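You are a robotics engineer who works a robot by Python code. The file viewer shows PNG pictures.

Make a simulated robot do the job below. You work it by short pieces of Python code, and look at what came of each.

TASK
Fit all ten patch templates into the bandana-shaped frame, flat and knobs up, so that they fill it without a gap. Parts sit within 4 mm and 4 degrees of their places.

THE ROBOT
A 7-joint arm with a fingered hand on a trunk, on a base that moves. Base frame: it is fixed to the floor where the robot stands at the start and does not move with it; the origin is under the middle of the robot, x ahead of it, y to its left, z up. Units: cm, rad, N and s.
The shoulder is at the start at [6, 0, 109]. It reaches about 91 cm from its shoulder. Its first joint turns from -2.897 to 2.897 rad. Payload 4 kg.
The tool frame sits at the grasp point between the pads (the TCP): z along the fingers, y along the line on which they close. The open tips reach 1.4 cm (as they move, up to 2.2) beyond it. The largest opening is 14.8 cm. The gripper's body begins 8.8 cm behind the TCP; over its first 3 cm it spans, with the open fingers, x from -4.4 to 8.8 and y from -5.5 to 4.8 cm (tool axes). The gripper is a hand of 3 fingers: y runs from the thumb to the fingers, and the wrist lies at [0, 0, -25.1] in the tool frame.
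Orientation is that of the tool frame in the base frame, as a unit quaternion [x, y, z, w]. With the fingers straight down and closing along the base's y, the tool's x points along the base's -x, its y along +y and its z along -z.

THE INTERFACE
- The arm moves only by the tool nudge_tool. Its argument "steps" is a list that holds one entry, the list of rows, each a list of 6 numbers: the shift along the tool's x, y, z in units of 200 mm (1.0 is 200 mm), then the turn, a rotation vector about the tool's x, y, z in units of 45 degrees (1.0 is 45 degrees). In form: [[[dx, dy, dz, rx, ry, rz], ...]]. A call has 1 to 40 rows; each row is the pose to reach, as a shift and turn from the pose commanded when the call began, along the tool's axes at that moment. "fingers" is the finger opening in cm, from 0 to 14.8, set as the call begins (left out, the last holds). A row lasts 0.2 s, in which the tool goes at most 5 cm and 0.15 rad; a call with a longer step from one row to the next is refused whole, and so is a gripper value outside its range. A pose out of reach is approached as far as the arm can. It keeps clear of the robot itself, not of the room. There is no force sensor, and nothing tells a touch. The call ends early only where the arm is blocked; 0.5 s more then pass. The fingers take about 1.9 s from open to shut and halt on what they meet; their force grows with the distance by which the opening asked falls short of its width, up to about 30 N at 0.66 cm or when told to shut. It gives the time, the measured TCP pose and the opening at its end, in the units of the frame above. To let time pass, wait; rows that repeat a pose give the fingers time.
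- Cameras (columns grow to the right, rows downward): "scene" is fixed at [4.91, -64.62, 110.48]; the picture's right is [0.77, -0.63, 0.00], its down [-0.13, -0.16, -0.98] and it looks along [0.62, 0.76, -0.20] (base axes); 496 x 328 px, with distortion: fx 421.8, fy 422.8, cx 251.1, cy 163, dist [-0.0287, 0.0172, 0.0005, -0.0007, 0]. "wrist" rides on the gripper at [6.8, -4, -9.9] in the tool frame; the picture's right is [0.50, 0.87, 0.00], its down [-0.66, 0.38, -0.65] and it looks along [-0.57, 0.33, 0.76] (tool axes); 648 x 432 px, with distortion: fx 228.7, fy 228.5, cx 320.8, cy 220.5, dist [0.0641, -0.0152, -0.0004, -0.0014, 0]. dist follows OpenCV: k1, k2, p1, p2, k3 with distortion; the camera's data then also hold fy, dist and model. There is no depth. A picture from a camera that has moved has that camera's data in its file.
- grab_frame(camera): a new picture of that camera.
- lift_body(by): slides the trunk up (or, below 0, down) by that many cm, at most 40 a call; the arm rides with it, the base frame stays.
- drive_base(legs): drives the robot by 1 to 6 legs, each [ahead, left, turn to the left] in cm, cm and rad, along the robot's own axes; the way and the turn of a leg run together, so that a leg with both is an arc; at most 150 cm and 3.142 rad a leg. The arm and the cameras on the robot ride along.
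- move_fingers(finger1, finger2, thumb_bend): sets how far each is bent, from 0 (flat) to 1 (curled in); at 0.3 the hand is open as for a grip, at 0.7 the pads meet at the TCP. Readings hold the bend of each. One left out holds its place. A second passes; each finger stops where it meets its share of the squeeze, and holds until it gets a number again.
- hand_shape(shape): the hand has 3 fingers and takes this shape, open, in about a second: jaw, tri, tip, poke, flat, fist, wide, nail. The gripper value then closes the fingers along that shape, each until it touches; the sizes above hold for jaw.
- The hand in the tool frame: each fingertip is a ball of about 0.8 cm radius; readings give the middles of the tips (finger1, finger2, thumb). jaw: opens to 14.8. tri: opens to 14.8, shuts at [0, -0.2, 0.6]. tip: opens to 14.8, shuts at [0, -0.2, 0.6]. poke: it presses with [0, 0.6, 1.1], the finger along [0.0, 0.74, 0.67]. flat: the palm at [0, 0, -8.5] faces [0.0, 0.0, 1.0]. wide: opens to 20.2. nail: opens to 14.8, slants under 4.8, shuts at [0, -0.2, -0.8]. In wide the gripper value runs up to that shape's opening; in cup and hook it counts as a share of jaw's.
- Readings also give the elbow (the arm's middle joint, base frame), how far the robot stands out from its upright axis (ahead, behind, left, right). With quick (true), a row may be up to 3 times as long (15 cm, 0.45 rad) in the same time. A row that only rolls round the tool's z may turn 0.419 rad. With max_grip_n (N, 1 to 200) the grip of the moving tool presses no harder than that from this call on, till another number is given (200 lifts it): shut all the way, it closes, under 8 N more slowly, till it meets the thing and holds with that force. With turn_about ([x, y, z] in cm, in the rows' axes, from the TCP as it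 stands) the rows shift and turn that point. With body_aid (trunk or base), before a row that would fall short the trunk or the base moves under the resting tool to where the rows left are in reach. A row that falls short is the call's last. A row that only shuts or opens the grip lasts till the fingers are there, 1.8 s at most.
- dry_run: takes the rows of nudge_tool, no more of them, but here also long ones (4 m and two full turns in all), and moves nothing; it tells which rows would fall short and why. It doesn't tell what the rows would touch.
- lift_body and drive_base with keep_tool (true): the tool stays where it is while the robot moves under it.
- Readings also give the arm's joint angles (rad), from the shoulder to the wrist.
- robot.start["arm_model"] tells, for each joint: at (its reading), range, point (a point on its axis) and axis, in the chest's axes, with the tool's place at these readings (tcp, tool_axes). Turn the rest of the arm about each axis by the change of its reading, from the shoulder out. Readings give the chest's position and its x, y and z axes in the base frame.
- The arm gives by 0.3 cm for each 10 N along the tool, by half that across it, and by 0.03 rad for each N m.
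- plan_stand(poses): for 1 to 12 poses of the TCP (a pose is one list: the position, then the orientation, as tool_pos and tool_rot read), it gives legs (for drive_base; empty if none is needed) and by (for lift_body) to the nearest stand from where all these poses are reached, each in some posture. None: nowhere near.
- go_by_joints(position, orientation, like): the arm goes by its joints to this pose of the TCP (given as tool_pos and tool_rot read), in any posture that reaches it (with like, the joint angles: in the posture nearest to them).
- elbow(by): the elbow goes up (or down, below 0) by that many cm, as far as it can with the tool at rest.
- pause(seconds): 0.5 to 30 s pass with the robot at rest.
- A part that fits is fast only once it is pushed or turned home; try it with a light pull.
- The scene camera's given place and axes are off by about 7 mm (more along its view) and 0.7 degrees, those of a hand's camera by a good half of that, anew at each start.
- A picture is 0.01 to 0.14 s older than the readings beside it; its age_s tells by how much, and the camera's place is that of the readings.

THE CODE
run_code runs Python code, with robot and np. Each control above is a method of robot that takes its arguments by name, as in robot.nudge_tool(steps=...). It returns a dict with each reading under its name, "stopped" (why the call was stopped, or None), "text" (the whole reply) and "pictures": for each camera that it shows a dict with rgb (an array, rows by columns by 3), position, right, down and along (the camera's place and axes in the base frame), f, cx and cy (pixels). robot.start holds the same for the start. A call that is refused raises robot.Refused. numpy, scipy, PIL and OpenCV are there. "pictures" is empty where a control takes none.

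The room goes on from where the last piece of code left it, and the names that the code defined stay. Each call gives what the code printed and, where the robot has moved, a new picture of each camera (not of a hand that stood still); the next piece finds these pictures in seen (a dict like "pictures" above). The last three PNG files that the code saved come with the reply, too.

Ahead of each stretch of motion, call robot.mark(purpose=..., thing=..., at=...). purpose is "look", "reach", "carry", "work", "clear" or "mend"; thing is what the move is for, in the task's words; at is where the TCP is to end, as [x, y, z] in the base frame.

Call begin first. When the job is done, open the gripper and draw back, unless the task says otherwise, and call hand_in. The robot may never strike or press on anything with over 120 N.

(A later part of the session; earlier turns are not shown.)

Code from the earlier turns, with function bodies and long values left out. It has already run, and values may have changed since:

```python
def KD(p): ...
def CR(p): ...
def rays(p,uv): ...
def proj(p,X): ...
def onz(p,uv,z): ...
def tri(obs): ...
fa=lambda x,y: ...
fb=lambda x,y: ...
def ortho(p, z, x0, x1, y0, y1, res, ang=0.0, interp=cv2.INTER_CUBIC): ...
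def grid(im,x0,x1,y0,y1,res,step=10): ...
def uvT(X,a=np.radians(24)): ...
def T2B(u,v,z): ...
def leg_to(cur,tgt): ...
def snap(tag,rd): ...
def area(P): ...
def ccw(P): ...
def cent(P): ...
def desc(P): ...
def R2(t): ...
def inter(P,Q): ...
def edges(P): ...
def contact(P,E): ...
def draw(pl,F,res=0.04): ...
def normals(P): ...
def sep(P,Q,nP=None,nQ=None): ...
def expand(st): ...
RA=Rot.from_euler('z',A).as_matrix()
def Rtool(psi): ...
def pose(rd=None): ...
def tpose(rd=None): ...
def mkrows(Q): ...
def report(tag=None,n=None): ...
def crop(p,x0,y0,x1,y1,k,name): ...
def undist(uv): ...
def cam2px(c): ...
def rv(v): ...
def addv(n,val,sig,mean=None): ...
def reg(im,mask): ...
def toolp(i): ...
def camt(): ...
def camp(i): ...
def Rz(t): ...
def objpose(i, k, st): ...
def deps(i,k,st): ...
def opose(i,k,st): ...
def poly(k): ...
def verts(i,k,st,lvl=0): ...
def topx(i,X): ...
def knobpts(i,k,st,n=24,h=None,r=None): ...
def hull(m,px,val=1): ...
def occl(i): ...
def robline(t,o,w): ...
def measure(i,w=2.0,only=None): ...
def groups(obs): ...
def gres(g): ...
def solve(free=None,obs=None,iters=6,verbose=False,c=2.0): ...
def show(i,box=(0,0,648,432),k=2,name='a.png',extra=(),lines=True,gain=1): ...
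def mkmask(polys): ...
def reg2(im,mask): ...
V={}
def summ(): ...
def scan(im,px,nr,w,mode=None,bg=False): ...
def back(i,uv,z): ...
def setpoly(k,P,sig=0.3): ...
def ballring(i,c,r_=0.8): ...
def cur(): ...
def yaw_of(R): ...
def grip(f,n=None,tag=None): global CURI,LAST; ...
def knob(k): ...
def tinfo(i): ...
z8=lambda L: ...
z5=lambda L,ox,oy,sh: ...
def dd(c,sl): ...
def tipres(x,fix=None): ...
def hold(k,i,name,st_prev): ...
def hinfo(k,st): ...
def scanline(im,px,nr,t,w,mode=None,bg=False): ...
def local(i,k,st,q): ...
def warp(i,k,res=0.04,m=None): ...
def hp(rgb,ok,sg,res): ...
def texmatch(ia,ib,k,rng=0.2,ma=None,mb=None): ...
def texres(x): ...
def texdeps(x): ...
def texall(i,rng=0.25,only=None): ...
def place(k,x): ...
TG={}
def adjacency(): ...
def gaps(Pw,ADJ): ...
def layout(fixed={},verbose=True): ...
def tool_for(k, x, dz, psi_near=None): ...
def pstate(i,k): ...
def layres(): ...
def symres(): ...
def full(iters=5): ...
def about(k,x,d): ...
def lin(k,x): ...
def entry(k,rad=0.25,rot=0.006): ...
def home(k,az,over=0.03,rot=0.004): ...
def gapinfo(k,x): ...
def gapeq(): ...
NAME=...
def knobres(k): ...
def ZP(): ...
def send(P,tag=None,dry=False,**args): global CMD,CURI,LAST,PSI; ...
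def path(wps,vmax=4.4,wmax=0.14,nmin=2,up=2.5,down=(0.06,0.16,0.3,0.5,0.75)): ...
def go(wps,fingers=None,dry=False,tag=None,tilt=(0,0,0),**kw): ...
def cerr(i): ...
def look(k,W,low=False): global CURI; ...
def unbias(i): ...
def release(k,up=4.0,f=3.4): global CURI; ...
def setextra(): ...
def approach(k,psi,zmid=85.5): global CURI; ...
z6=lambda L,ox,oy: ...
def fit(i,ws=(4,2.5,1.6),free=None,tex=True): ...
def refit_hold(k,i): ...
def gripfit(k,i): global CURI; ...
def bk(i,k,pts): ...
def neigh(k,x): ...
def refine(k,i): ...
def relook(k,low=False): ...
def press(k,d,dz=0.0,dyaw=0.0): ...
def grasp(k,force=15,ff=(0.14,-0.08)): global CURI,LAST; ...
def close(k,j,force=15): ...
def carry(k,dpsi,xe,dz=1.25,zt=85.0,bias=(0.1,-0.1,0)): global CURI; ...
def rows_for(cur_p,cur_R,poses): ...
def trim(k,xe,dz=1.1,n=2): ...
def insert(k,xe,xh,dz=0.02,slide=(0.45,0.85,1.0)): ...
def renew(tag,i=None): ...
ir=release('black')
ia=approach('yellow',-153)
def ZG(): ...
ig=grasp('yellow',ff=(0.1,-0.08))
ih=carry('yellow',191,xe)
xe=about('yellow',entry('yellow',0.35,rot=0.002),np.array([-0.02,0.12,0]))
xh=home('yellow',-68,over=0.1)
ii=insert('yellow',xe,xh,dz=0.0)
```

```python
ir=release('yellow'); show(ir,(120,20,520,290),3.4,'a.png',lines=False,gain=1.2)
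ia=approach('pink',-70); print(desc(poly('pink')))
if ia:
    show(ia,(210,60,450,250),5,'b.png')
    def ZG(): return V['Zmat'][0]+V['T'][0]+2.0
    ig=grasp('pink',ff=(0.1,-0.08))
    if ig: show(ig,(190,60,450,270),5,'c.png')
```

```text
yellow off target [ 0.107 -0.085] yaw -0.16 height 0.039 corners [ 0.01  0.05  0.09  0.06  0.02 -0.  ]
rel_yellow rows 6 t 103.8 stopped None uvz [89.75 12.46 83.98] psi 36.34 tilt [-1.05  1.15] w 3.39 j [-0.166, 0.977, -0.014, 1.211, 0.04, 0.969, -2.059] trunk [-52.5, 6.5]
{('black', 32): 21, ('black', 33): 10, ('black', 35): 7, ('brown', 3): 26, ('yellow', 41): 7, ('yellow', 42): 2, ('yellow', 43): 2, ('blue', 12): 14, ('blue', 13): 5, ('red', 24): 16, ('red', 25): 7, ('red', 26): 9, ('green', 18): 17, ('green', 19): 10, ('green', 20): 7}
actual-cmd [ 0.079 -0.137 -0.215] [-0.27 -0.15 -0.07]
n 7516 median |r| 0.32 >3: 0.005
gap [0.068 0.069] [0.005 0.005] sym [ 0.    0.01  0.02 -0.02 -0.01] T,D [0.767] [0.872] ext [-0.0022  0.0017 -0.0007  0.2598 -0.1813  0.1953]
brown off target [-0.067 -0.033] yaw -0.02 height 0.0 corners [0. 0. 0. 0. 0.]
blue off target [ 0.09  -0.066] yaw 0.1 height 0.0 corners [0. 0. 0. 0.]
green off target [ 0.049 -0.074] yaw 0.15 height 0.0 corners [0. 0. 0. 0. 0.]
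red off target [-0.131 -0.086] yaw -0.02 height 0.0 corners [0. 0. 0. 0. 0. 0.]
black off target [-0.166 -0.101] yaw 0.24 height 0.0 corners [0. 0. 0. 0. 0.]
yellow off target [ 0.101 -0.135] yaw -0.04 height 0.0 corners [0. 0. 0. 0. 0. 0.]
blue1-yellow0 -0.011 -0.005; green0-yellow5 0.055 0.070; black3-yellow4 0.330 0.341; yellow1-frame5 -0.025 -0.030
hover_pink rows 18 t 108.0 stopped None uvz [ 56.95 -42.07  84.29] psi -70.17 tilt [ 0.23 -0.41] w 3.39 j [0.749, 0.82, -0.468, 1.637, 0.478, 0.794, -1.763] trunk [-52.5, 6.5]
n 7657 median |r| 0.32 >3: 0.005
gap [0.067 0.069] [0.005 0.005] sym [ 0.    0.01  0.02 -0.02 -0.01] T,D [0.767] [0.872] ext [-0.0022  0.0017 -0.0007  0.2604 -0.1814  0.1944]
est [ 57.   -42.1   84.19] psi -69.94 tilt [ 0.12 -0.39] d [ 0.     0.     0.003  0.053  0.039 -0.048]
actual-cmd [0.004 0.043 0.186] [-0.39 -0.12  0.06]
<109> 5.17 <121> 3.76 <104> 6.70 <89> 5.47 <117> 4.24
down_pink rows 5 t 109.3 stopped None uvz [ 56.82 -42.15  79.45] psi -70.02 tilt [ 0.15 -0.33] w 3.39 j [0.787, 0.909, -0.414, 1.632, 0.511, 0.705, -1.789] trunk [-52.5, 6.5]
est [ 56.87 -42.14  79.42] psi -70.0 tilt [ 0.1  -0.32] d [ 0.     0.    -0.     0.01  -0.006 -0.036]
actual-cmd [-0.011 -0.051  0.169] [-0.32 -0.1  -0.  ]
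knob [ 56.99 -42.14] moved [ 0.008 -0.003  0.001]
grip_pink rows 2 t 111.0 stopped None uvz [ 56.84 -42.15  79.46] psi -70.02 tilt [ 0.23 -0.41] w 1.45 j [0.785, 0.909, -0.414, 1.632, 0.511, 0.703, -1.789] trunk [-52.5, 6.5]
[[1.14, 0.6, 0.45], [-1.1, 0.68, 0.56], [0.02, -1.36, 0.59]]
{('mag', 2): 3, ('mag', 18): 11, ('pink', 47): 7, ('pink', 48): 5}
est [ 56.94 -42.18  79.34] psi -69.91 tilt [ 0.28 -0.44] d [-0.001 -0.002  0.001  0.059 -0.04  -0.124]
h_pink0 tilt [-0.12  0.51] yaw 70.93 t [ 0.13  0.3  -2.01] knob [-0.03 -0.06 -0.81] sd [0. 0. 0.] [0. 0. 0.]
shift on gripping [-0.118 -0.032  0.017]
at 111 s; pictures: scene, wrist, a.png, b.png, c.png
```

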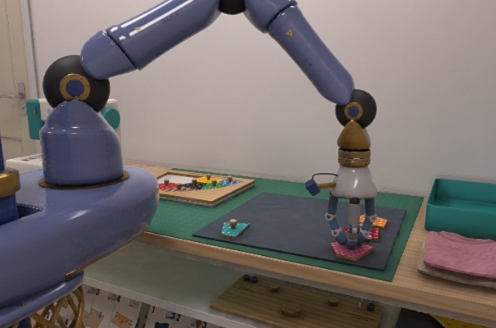

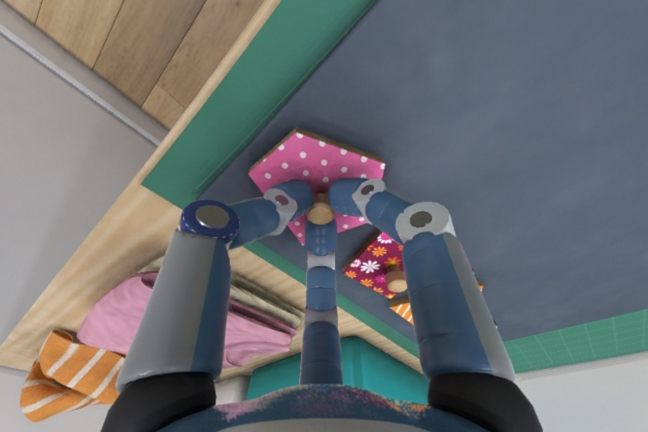

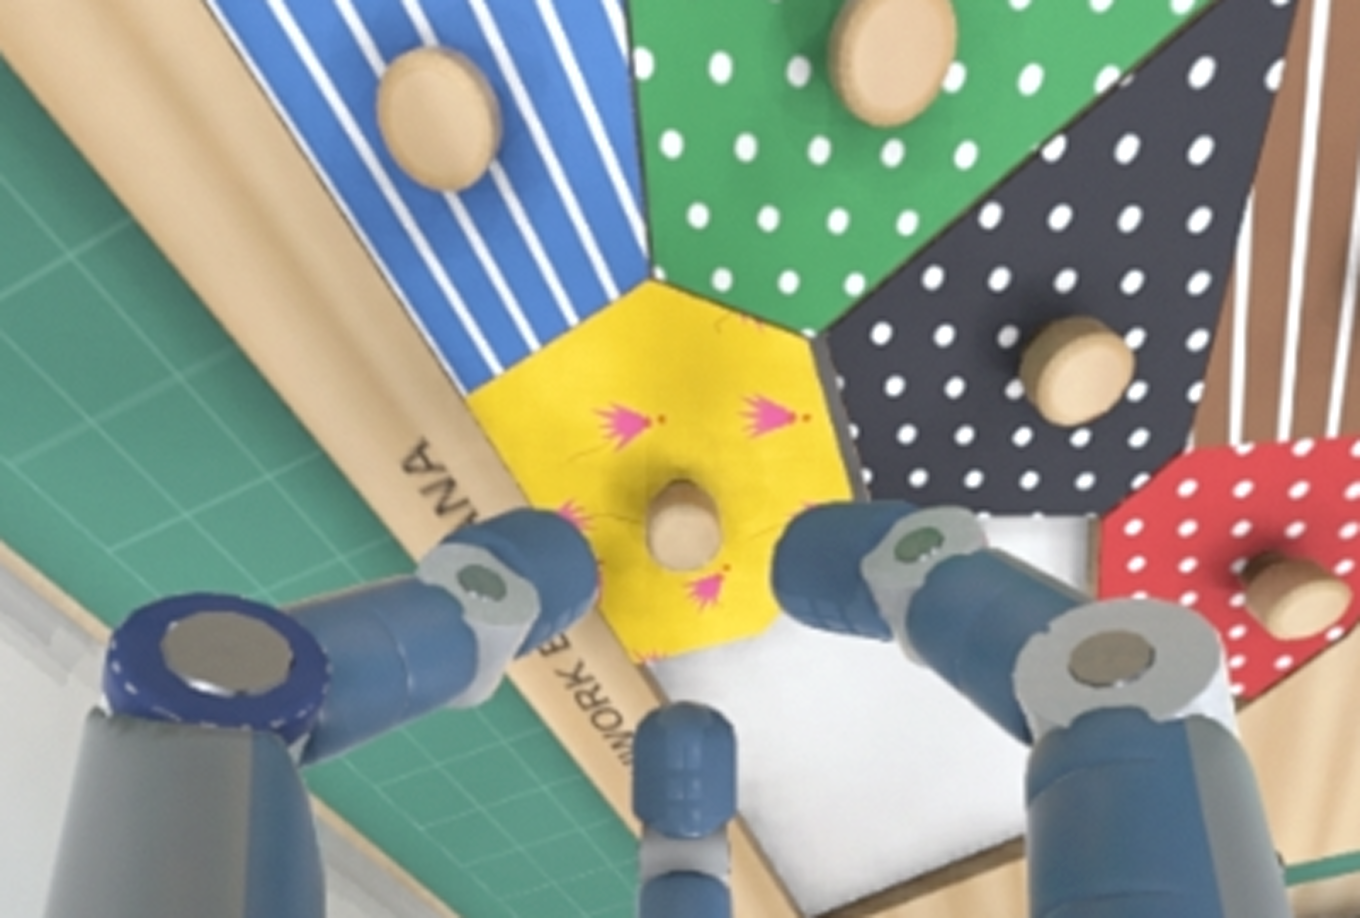

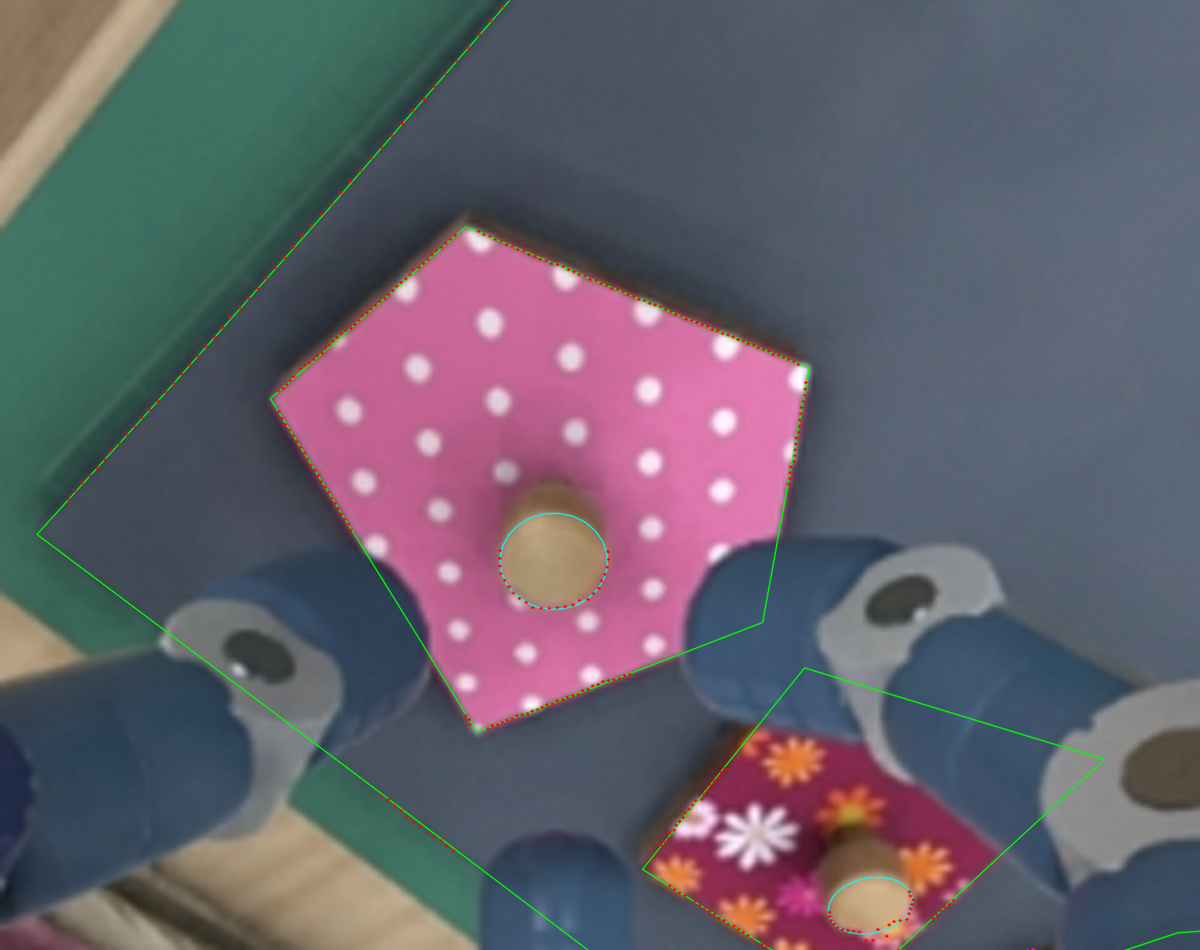

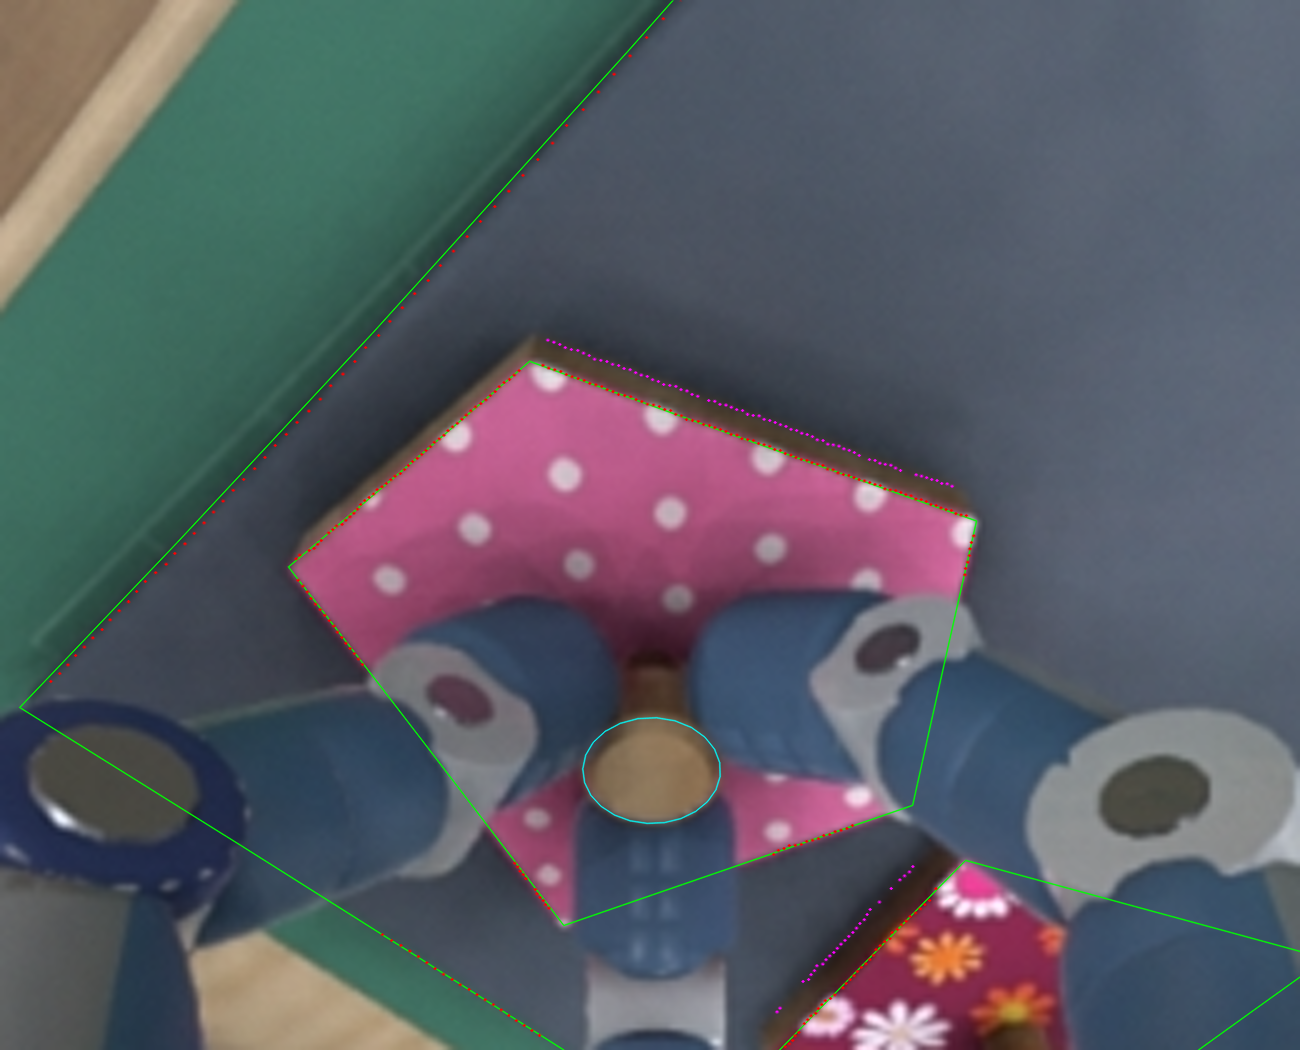

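```python
xe=entry('pink',0.25,rot=0.002); gapinfo('pink',xe)
ih=carry('pink',126,xe,bias=(0.12,-0.15,-0.08))
if ih:
    refine('pink',ih)
    show(ih,(0,0,648,330),2.2)
```

```text
entry [0.148 0.205 0.002 0.318]
black4-pink0 0.477 0.472; red1-pink4 0.319 0.319; pink1-yellow3 0.318 0.323
hov_pink rows 22 t 115.7 stopped None uvz [85.23 19.23 80.93] psi 55.05 tilt [0.38 0.35] w 1.34 j [-0.271, 0.941, 0.045, 1.398, -0.045, 0.794, -2.19] trunk [-52.5, 6.5]
{('black', 32): 20, ('black', 33): 11, ('black', 35): 11, ('brown', 3): 20, ('yellow', 41): 12, ('yellow', 42): 4, ('yellow', 43): 4, ('red', 24): 17, ('red', 25): 8, ('red', 26): 11, ('pink', 47): 7, ('pink', 48): 5, ('pink', 49): 8}
est [85.22 19.26 80.93] psi 55.03 tilt [0.37 0.42] d [ 0.001  0.001 -0.     0.035  0.016  0.031]
actual-cmd [ 0.131 -0.309 -0.14 ] [-0.34 -0.12 -0.31]
h_pink1 tilt [-0.43  0.71] yaw 69.41 t [ 0.17  0.3  -2.02] knob [ 0.01 -0.06 -0.82] sd [0.13 0.14 0.09] [0.007 0.004 0.01 ]
pink off target [0.183 0.07 ] yaw -1.72 height 1.18 corners [1.17 1.21 1.22 1.16 1.14]
black4-pink0 0.320 0.431; red1-pink4 0.308 0.404; pink1-yellow3 0.218 0.139
n 8247 median |r| 0.32 >3: 0.004
gap [0.067 0.069] [0.005 0.005] sym [ 0.    0.    0.02 -0.02 -0.01] T,D [0.767] [0.872] ext [-0.0022  0.0017 -0.0008  0.2603 -0.1805  0.1924]
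n 8245 median |r| 0.32 >3: 0.004
gap [0.067 0.069] [0.005 0.005] sym [ 0.    0.    0.02 -0.02 -0.01] T,D [0.767] [0.872] ext [-0.0022  0.0017 -0.0008  0.2603 -0.1805  0.1925]
pink off target [0.172 0.078] yaw -1.69 height 1.175 corners [1.17 1.21 1.21 1.15 1.14]
black4-pink0 0.322 0.431; red1-pink4 0.300 0.398; pink1-yellow3 0.224 0.141
actual-cmd [ 0.118 -0.306 -0.14 ] [-0.37 -0.16 -0.29]
h_pink1 tilt [-0.39  0.72] yaw 69.42 t [ 0.17  0.3  -2.03] knob [ 0.01 -0.05 -0.82] sd [0.14 0.15 0.1 ] [0.015 0.015 0.017]
at 116 s; pictures: scene, wrist, a.png
```

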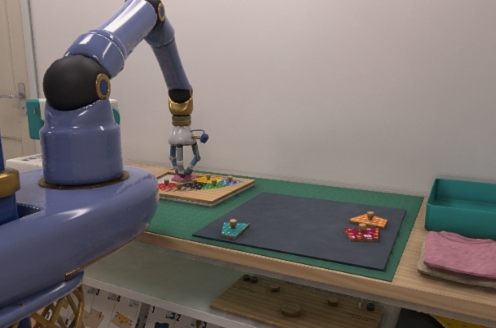

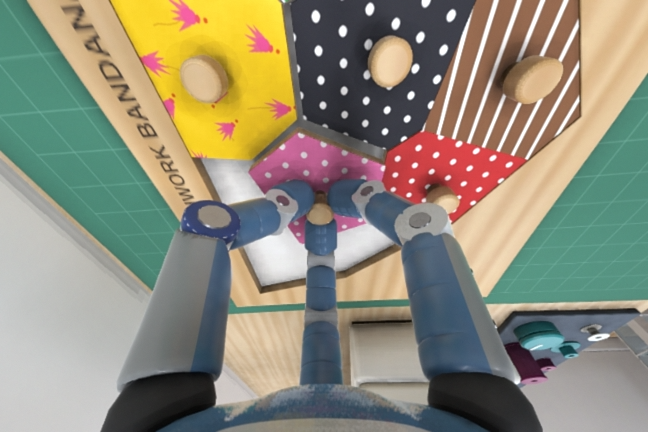

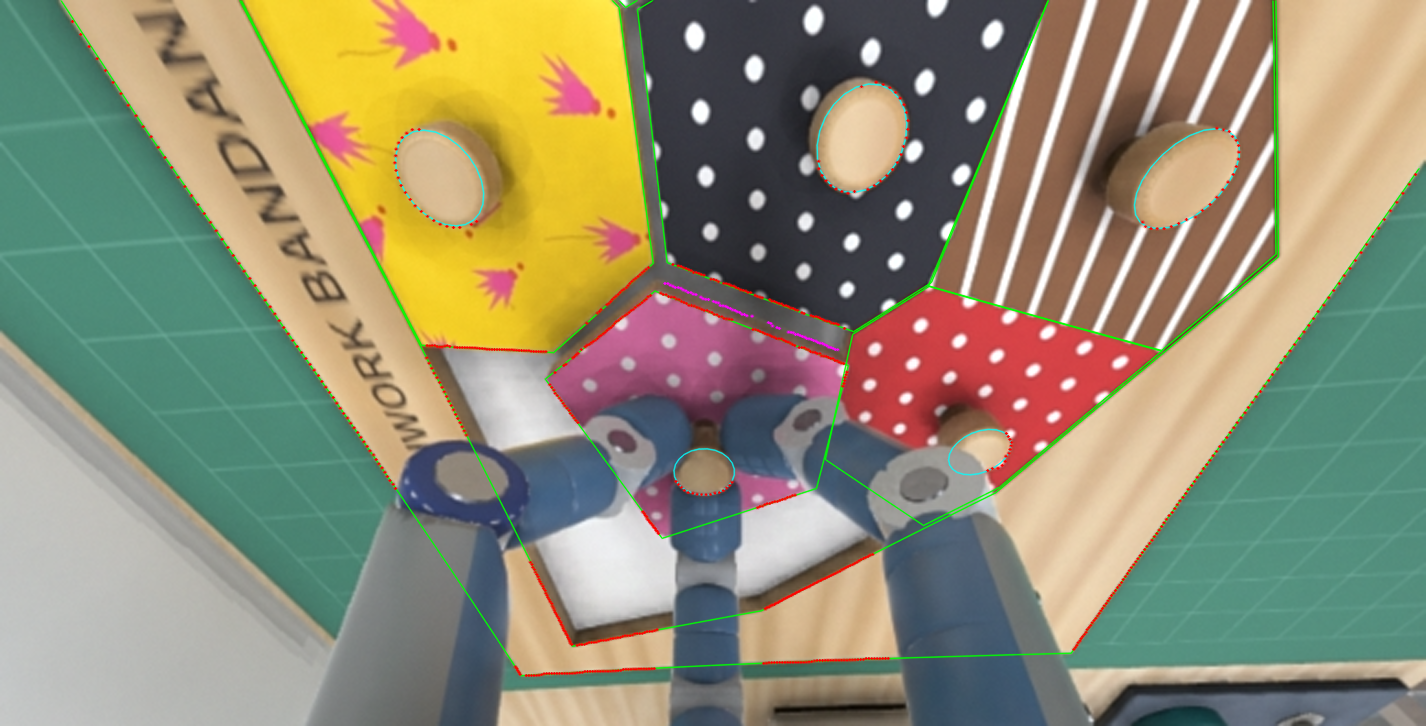

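```python
xe=entry('pink',0.12,rot=0.002); home('pink',215,over=0.0); xh=about('pink',TG['pink'],np.array([-0.25,-0.14,0]))
ii=insert('pink',xe,xh,dz=0.0)
show(ii,(160,60,480,300),4,lines=False,gain=1.2)
```

```text
entry [0.075 0.095 0.002 0.26 ]
home [-0.209 -0.152  0.001] gaps [-0.   -0.   -0.    0.01  0.22  0.21]
in_pink rows 8 t 117.5 stopped None uvz [84.85 19.32 79.82] psi 57.01 tilt [0.1  0.87] w 1.33 j [-0.258, 0.956, 0.063, 1.41, -0.054, 0.77, -2.22] trunk [-52.5, 6.5]
{('black', 32): 19, ('black', 33): 11, ('black', 35): 11, ('brown', 3): 20, ('yellow', 41): 13, ('yellow', 42): 3, ('yellow', 43): 3, ('red', 24): 16, ('red', 25): 8, ('red', 26): 10, ('pink', 47): 7, ('pink', 48): 5, ('pink', 49): 8}
est [84.87 19.35 79.8 ] psi 57.01 tilt [0.24 0.86] d [ 0.    -0.001 -0.     0.019  0.05  -0.04 ]
actual-cmd [ 0.187  0.015 -0.098] [-0.33 -0.33 -0.02]
h_pink2 tilt [-0.8  0.9] yaw 69.23 t [ 0.17  0.28 -2.02] knob [ 0.01 -0.06 -0.82] sd [0.14 0.21 0.1 ] [0.01  0.005 0.016]
pink off target [-0.165  0.172] yaw 0.08 height 0.048 corners [0.03 0.08 0.09 0.03 0.01]
black4-pink0 0.314 0.311; red1-pink4 0.013 0.018; pink1-yellow3 0.459 0.458
at 118 s; pictures: scene, wrist, a.png
```

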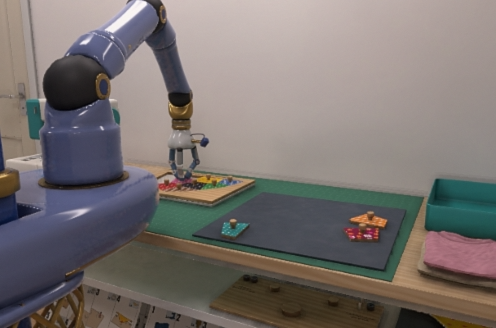

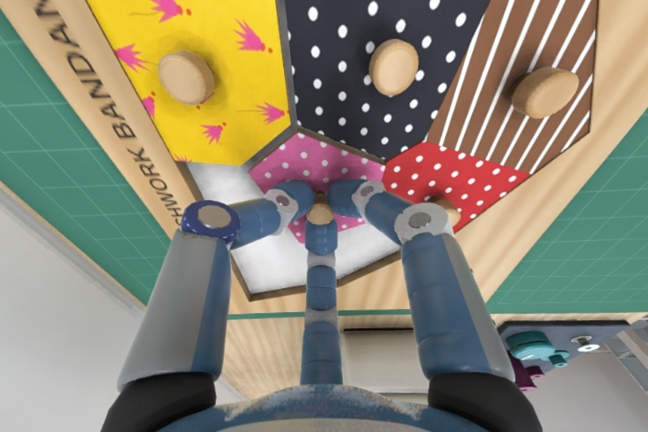

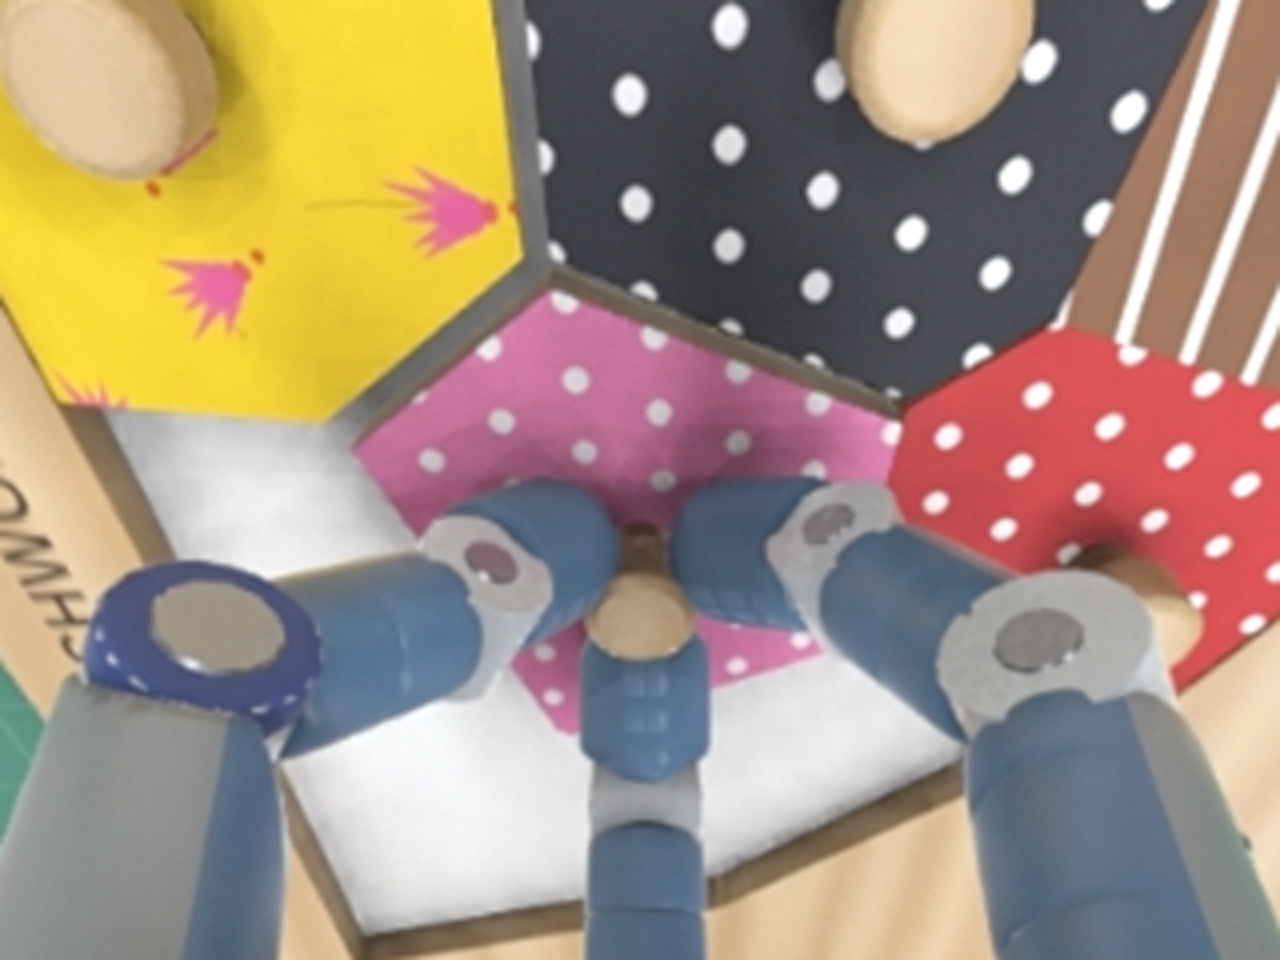

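```python
robot.mark(purpose='work',thing=NAME['pink'],at=[float(x) for x in RA@(toolp(ii)[1]+[0,-0.28,0])])
ii=press('pink',[0.0,-0.29],dz=-0.03)
```

```text
press_pink rows 2 t 118.2 stopped None uvz [84.83 18.95 79.84] psi 57.01 tilt [0.1  0.87] w 1.33 j [-0.251, 0.955, 0.063, 1.415, -0.056, 0.764, -2.225] trunk [-52.5, 6.5]
{('black', 32): 18, ('black', 33): 10, ('black', 35): 9, ('brown', 3): 20, ('yellow', 41): 12, ('yellow', 42): 3, ('yellow', 43): 4, ('red', 24): 14, ('red', 25): 8, ('red', 26): 9, ('pink', 47): 7, ('pink', 48): 5, ('pink', 49): 8}
est [84.86 18.99 79.76] psi 57.01 tilt [0.22 0.86] d [-0.    -0.001 -0.     0.01   0.005 -0.048]
actual-cmd [ 0.173 -0.055 -0.106] [-0.33 -0.32 -0.02]
h_pink3 tilt [-0.41  1.02] yaw 69.5 t [ 0.16  0.29 -2.03] knob [ 0.01 -0.06 -0.82] sd [0.14 0.2  0.1 ] [0.01  0.005 0.016]
pink off target [-0.189 -0.184] yaw 0.34 height 0.002 corners [ 0.01  0.02  0.01 -0.01 -0.01]
black4-pink0 -0.012 -0.032; red1-pink4 0.031 0.022; pink1-yellow3 0.174 0.184
at 118 s; pictures: scene, wrist
```

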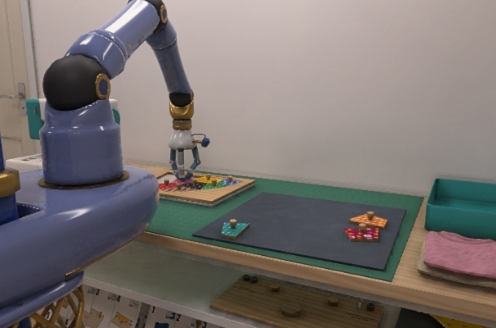

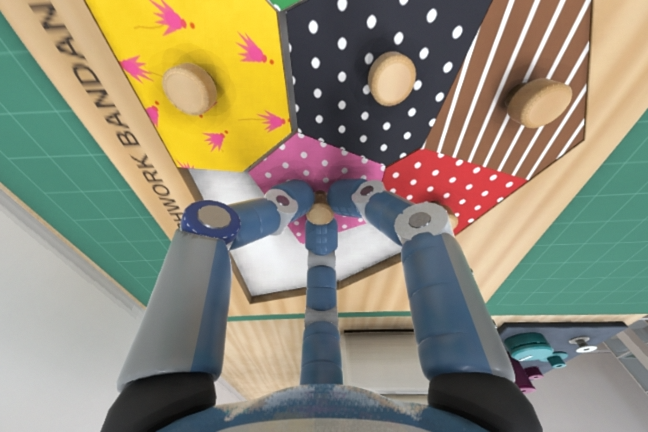

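```python
ir=release('pink'); show(ir,(120,20,520,290),3.4,'a.png',lines=False,gain=1.2)
ia=approach('orange',8); print(desc(poly('orange')))
if ia:
    show(ia,(210,60,450,250),5,'b.png')
    ig=grasp('orange',ff=(0.03,-0.08))
    if ig: show(ig,(190,60,450,270),5,'c.png')
```

```text
pink off target [-0.189 -0.184] yaw 0.34 height 0.002 corners [ 0.01  0.02  0.01 -0.01 -0.01]
rel_pink rows 6 t 120.6 stopped None uvz [84.8  18.96 83.81] psi 57.01 tilt [0.1  0.87] w 3.36 j [-0.248, 0.878, 0.073, 1.424, -0.059, 0.834, -2.222] trunk [-52.5, 6.5]
{('black', 32): 21, ('black', 33): 11, ('black', 35): 11, ('brown', 3): 22, ('yellow', 41): 12, ('yellow', 42): 4, ('yellow', 43): 4, ('red', 24): 13, ('red', 25): 7, ('red', 26): 9, ('pink', 47): 19, ('pink', 48): 6, ('pink', 49): 7}
actual-cmd [ 0.151 -0.031 -0.217] [-0.32 -0.35 -0.  ]
n 9315 median |r| 0.31 >3: 0.004
gap [0.067 0.069] [0.005 0.005] sym [-0.   -0.    0.02 -0.02 -0.01] T,D [0.767] [0.872] ext [-0.0022  0.0017 -0.0008  0.2592 -0.1796  0.1916]
brown off target [-0.07  -0.024] yaw -0.06 height 0.0 corners [0. 0. 0. 0. 0.]
blue off target [ 0.087 -0.063] yaw 0.13 height 0.0 corners [0. 0. 0. 0.]
green off target [ 0.041 -0.072] yaw 0.19 height 0.0 corners [0. 0. 0. 0. 0.]
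red off target [-0.135 -0.089] yaw 0.01 height 0.0 corners [0. 0. 0. 0. 0. 0.]
black off target [-0.167 -0.11 ] yaw 0.39 height 0.0 corners [0. 0. 0. 0. 0.]
yellow off target [ 0.094 -0.123] yaw 0.07 height 0.0 corners [0. 0. 0. 0. 0. 0.]
pink off target [-0.202 -0.2  ] yaw 0.24 height 0.0 corners [0. 0. 0. 0. 0.]
black4-pink0 -0.030 -0.035; red1-pink4 0.014 0.010; pink1-yellow3 0.167 0.170
hover_orange rows 17 t 124.5 stopped None uvz [ 75.31 -42.11  84.19] psi 8.08 tilt [ 0.07 -0.36] w 3.36 j [0.752, 1.077, -0.127, 1.0, 0.124, 1.065, -2.573] trunk [-52.5, 6.5]
n 9462 median |r| 0.31 >3: 0.004
gap [0.067 0.069] [0.005 0.005] sym [-0.   -0.    0.02 -0.02 -0.01] T,D [0.767] [0.872] ext [-0.0022  0.0016 -0.0008  0.2595 -0.1802  0.192 ]
est [ 75.32 -42.12  84.24] psi 8.09 tilt [ 0.09 -0.33] d [ 0.001  0.    -0.     0.045 -0.055  0.032]
actual-cmd [ 0.093 -0.198  0.235] [-0.33 -0.09  0.09]
<80> 5.07 <116> 5.47 <142> 0.50 <129> 6.16 <97> 1.19 <155> 7.34
down_orange rows 5 t 125.9 stopped None uvz [ 75.06 -41.99  79.56] psi 8.08 tilt [ 0.05 -0.47] w 3.36 j [0.757, 1.148, -0.115, 1.014, 0.12, 0.979, -2.573] trunk [-52.5, 6.5]
est [ 75.11 -41.9   79.41] psi 8.17 tilt [ 0.11 -0.44] d [ 0.001 -0.     0.002 -0.002  0.053 -0.056]
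actual-cmd [-0.    -0.208  0.147] [-0.44 -0.11  0.17]
knob [ 75.2  -41.91] moved [0.018 0.004 0.005]
grip_orange rows 2 t 127.5 stopped None uvz [ 75.08 -41.97  79.56] psi 8.08 tilt [ 0.05 -0.47] w 1.3 j [0.757, 1.148, -0.115, 1.014, 0.12, 0.979, -2.573] trunk [-52.5, 6.5]
[[1.14, 0.58, 0.49], [-1.16, 0.53, 0.45], [-0.04, -1.44, 0.55]]
{('orange', 54): 7, ('orange', 55): 6, ('mag', 2): 16, ('mag', 18): 4}
est [ 75.13 -41.9   79.41] psi 8.13 tilt [ 0.1  -0.44] d [ 0.001 -0.     0.001  0.001  0.028 -0.06 ]
h_orange0 tilt [0.45 0.04] yaw -8.05 t [ 0.76 -0.16 -2.07] knob [ 0.05 -0.02 -0.86] sd [0. 0. 0.] [0. 0. 0.]
shift on gripping [-0.016 -0.026 -0.004]
at 128 s; pictures: scene, wrist, a.png, b.png, c.png
```

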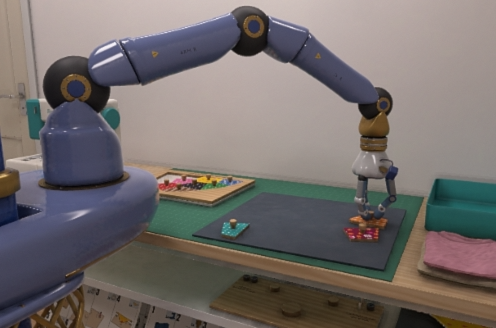

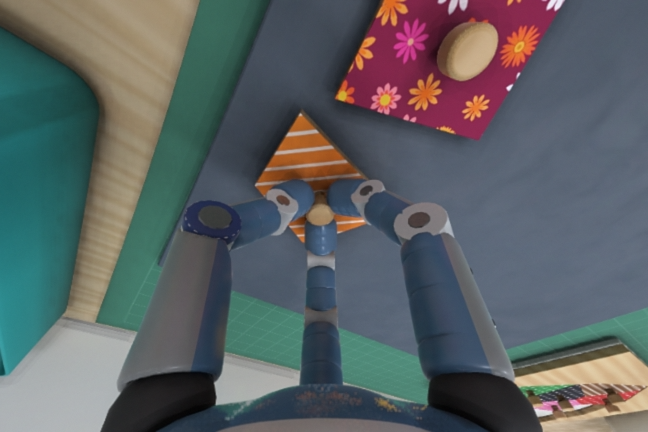

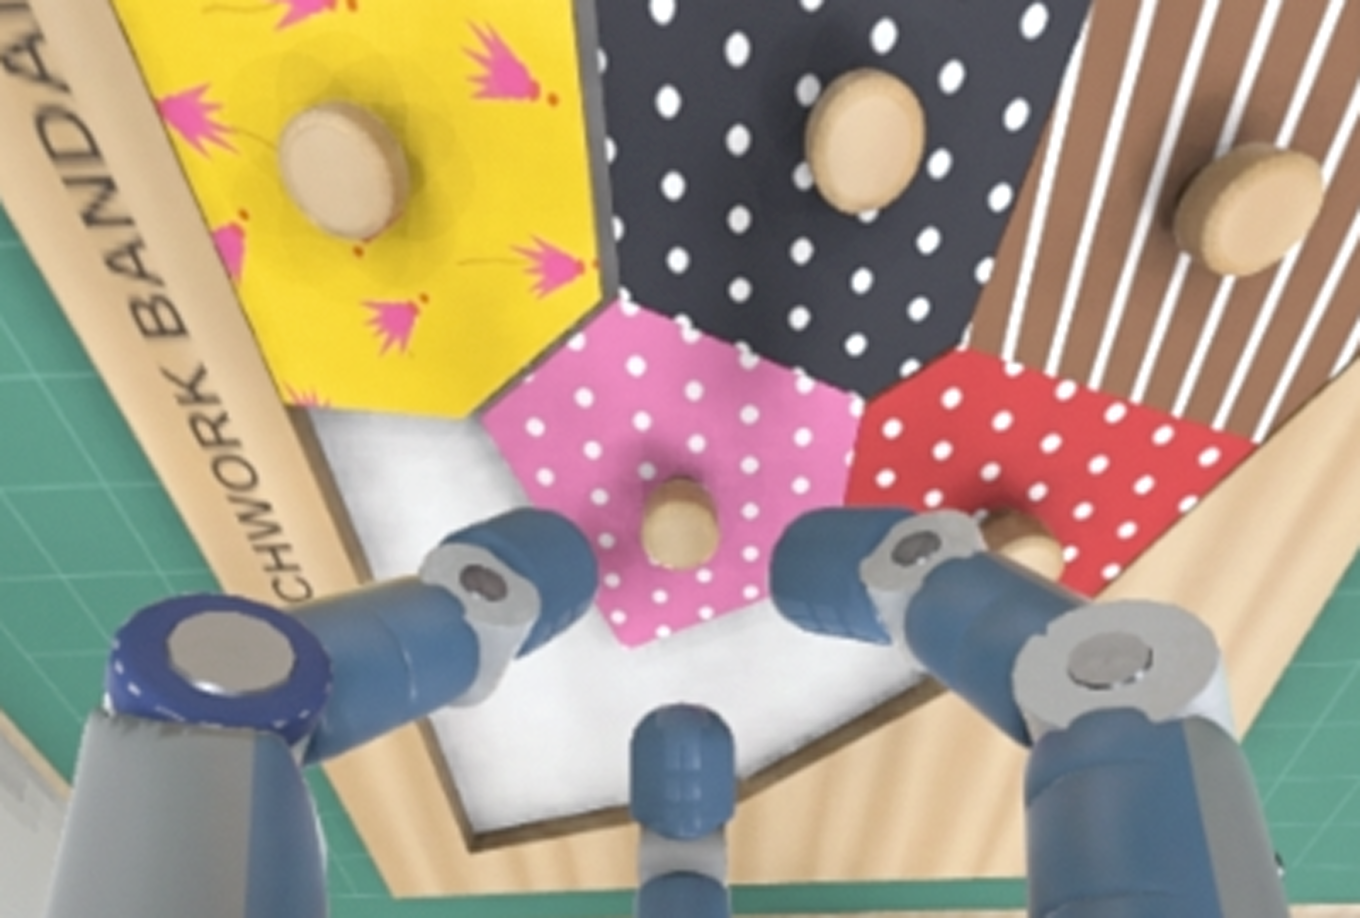

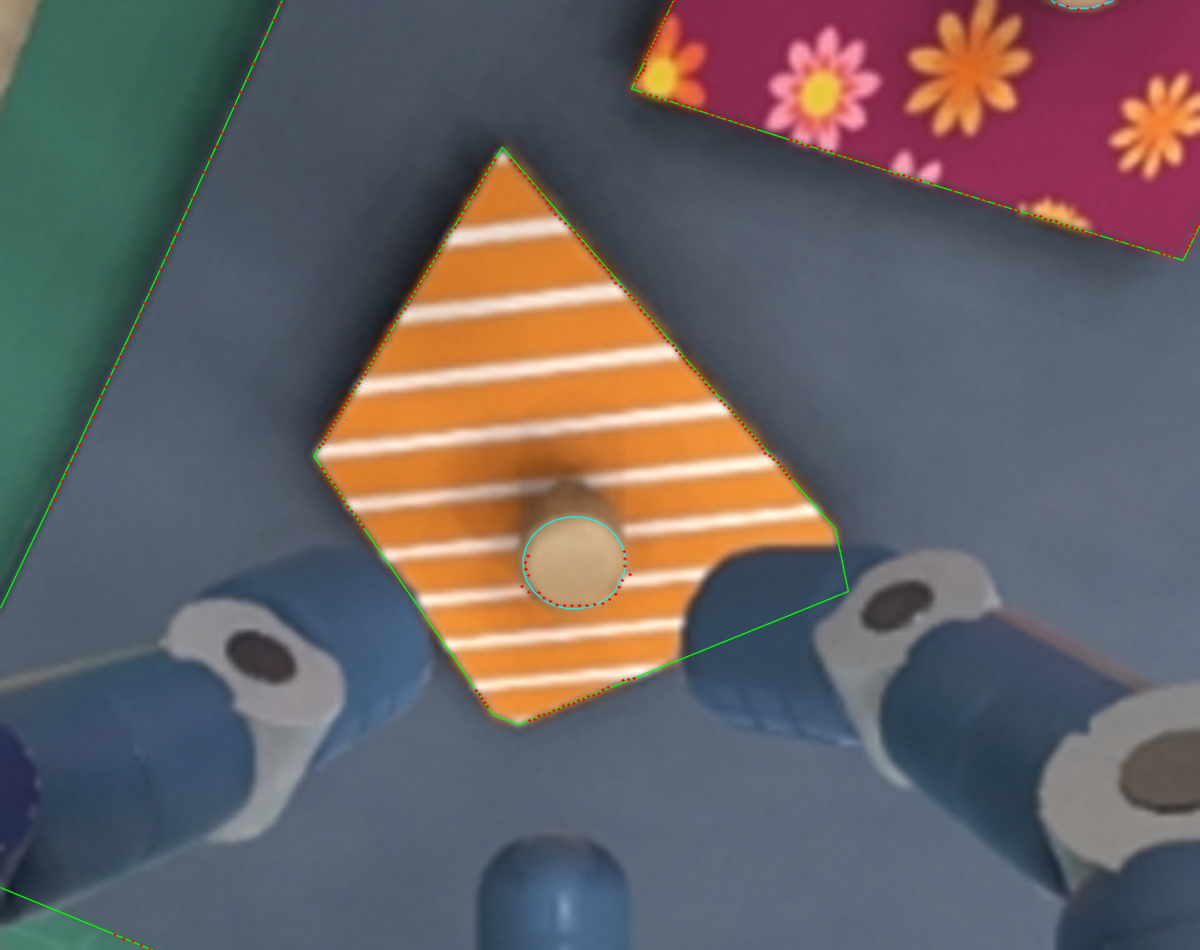

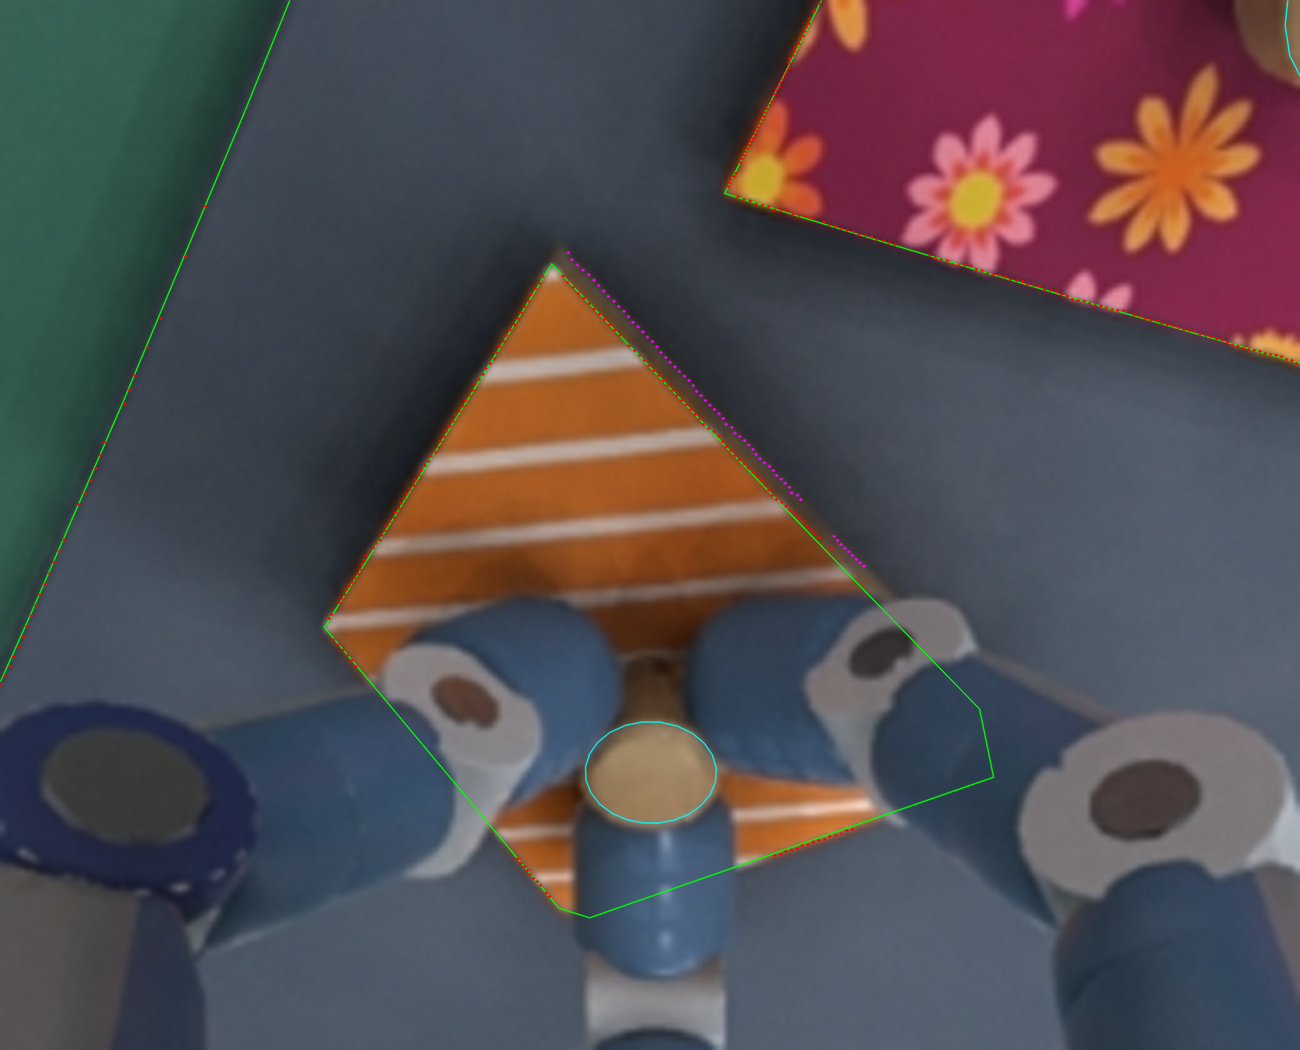

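```python
xe=entry('orange',0.35,rot=0.002); gapinfo('orange',xe)
ih=carry('orange',-44,xe,bias=(0.12,-0.15,-0.08))
if ih:
    refine('orange',ih)
    show(ih,(0,0,648,330),2.2)
```

```text
entry [ 0.016 -0.05   0.001  0.116]
red2-orange0 0.199 0.200; orange1-pink3 0.124 0.116; orange4-frame6 0.116 0.119; orange5-frame0 0.116 0.116
hov_orange rows 21 t 132.0 stopped None uvz [82.85 25.53 81.02] psi -36.02 tilt [-0.37 -0.18] w 1.31 j [-0.611, 0.977, -0.305, 1.368, 0.335, 0.853, -0.723] trunk [-52.5, 6.5]
{('black', 32): 23, ('black', 33): 11, ('black', 35): 11, ('brown', 3): 22, ('yellow', 41): 2, ('yellow', 43): 3, ('orange', 54): 7, ('orange', 55): 6, ('orange', 56): 7, ('blue', 12): 12, ('blue', 13): 4, ('red', 24): 22, ('red', 25): 9, ('red', 26): 9, ('green', 18): 20, ('green', 19): 12, ('green', 20): 10, ('pink', 47): 4}
est [82.87 25.53 80.99] psi -35.92 tilt [-0.38 -0.21] d [ 0.001  0.     0.001 -0.023  0.038  0.063]
actual-cmd [ 0.04  -0.054 -0.147] [-0.11  0.2   0.11]
h_orange1 tilt [0.25 0.44] yaw -8.64 t [ 0.75 -0.16 -2.01] knob [ 0.05 -0.01 -0.8 ] sd [0.15 0.2  0.11] [0.01  0.008 0.016]
orange off target [-0.071  0.064] yaw -0.44 height 1.244 corners [1.29 1.24 1.2  1.2  1.24 1.25]
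red2-orange0 0.218 0.248; orange1-pink3 0.277 0.238; orange4-frame6 0.008 0.003; orange5-frame0 -0.010 -0.052
n 10122 median |r| 0.31 >3: 0.004
gap [0.068 0.069] [0.005 0.005] sym [-0.   -0.01  0.02 -0.03 -0.01] T,D [0.766] [0.872] ext [-0.0023  0.0017 -0.0008  0.2601 -0.1805  0.1972]
n 10121 median |r| 0.31 >3: 0.004
gap [0.068 0.069] [0.005 0.005] sym [-0.   -0.01  0.02 -0.03 -0.01] T,D [0.766] [0.872] ext [-0.0023  0.0017 -0.0008  0.2602 -0.1804  0.1973]
orange off target [-0.062  0.053] yaw -0.45 height 1.232 corners [1.28 1.23 1.19 1.19 1.23 1.24]
red2-orange0 0.215 0.255; orange1-pink3 0.273 0.229; orange4-frame6 0.022 0.017; orange5-frame0 -0.000 -0.036
actual-cmd [ 0.045 -0.064 -0.145] [-0.08  0.2   0.11]
h_orange1 tilt [0.25 0.37] yaw -8.76 t [ 0.76 -0.15 -2.03] knob [ 0.08  0.   -0.82] sd [0.16 0.21 0.14] [0.017 0.015 0.02 ]
at 132 s; pictures: scene, wrist, a.png
```

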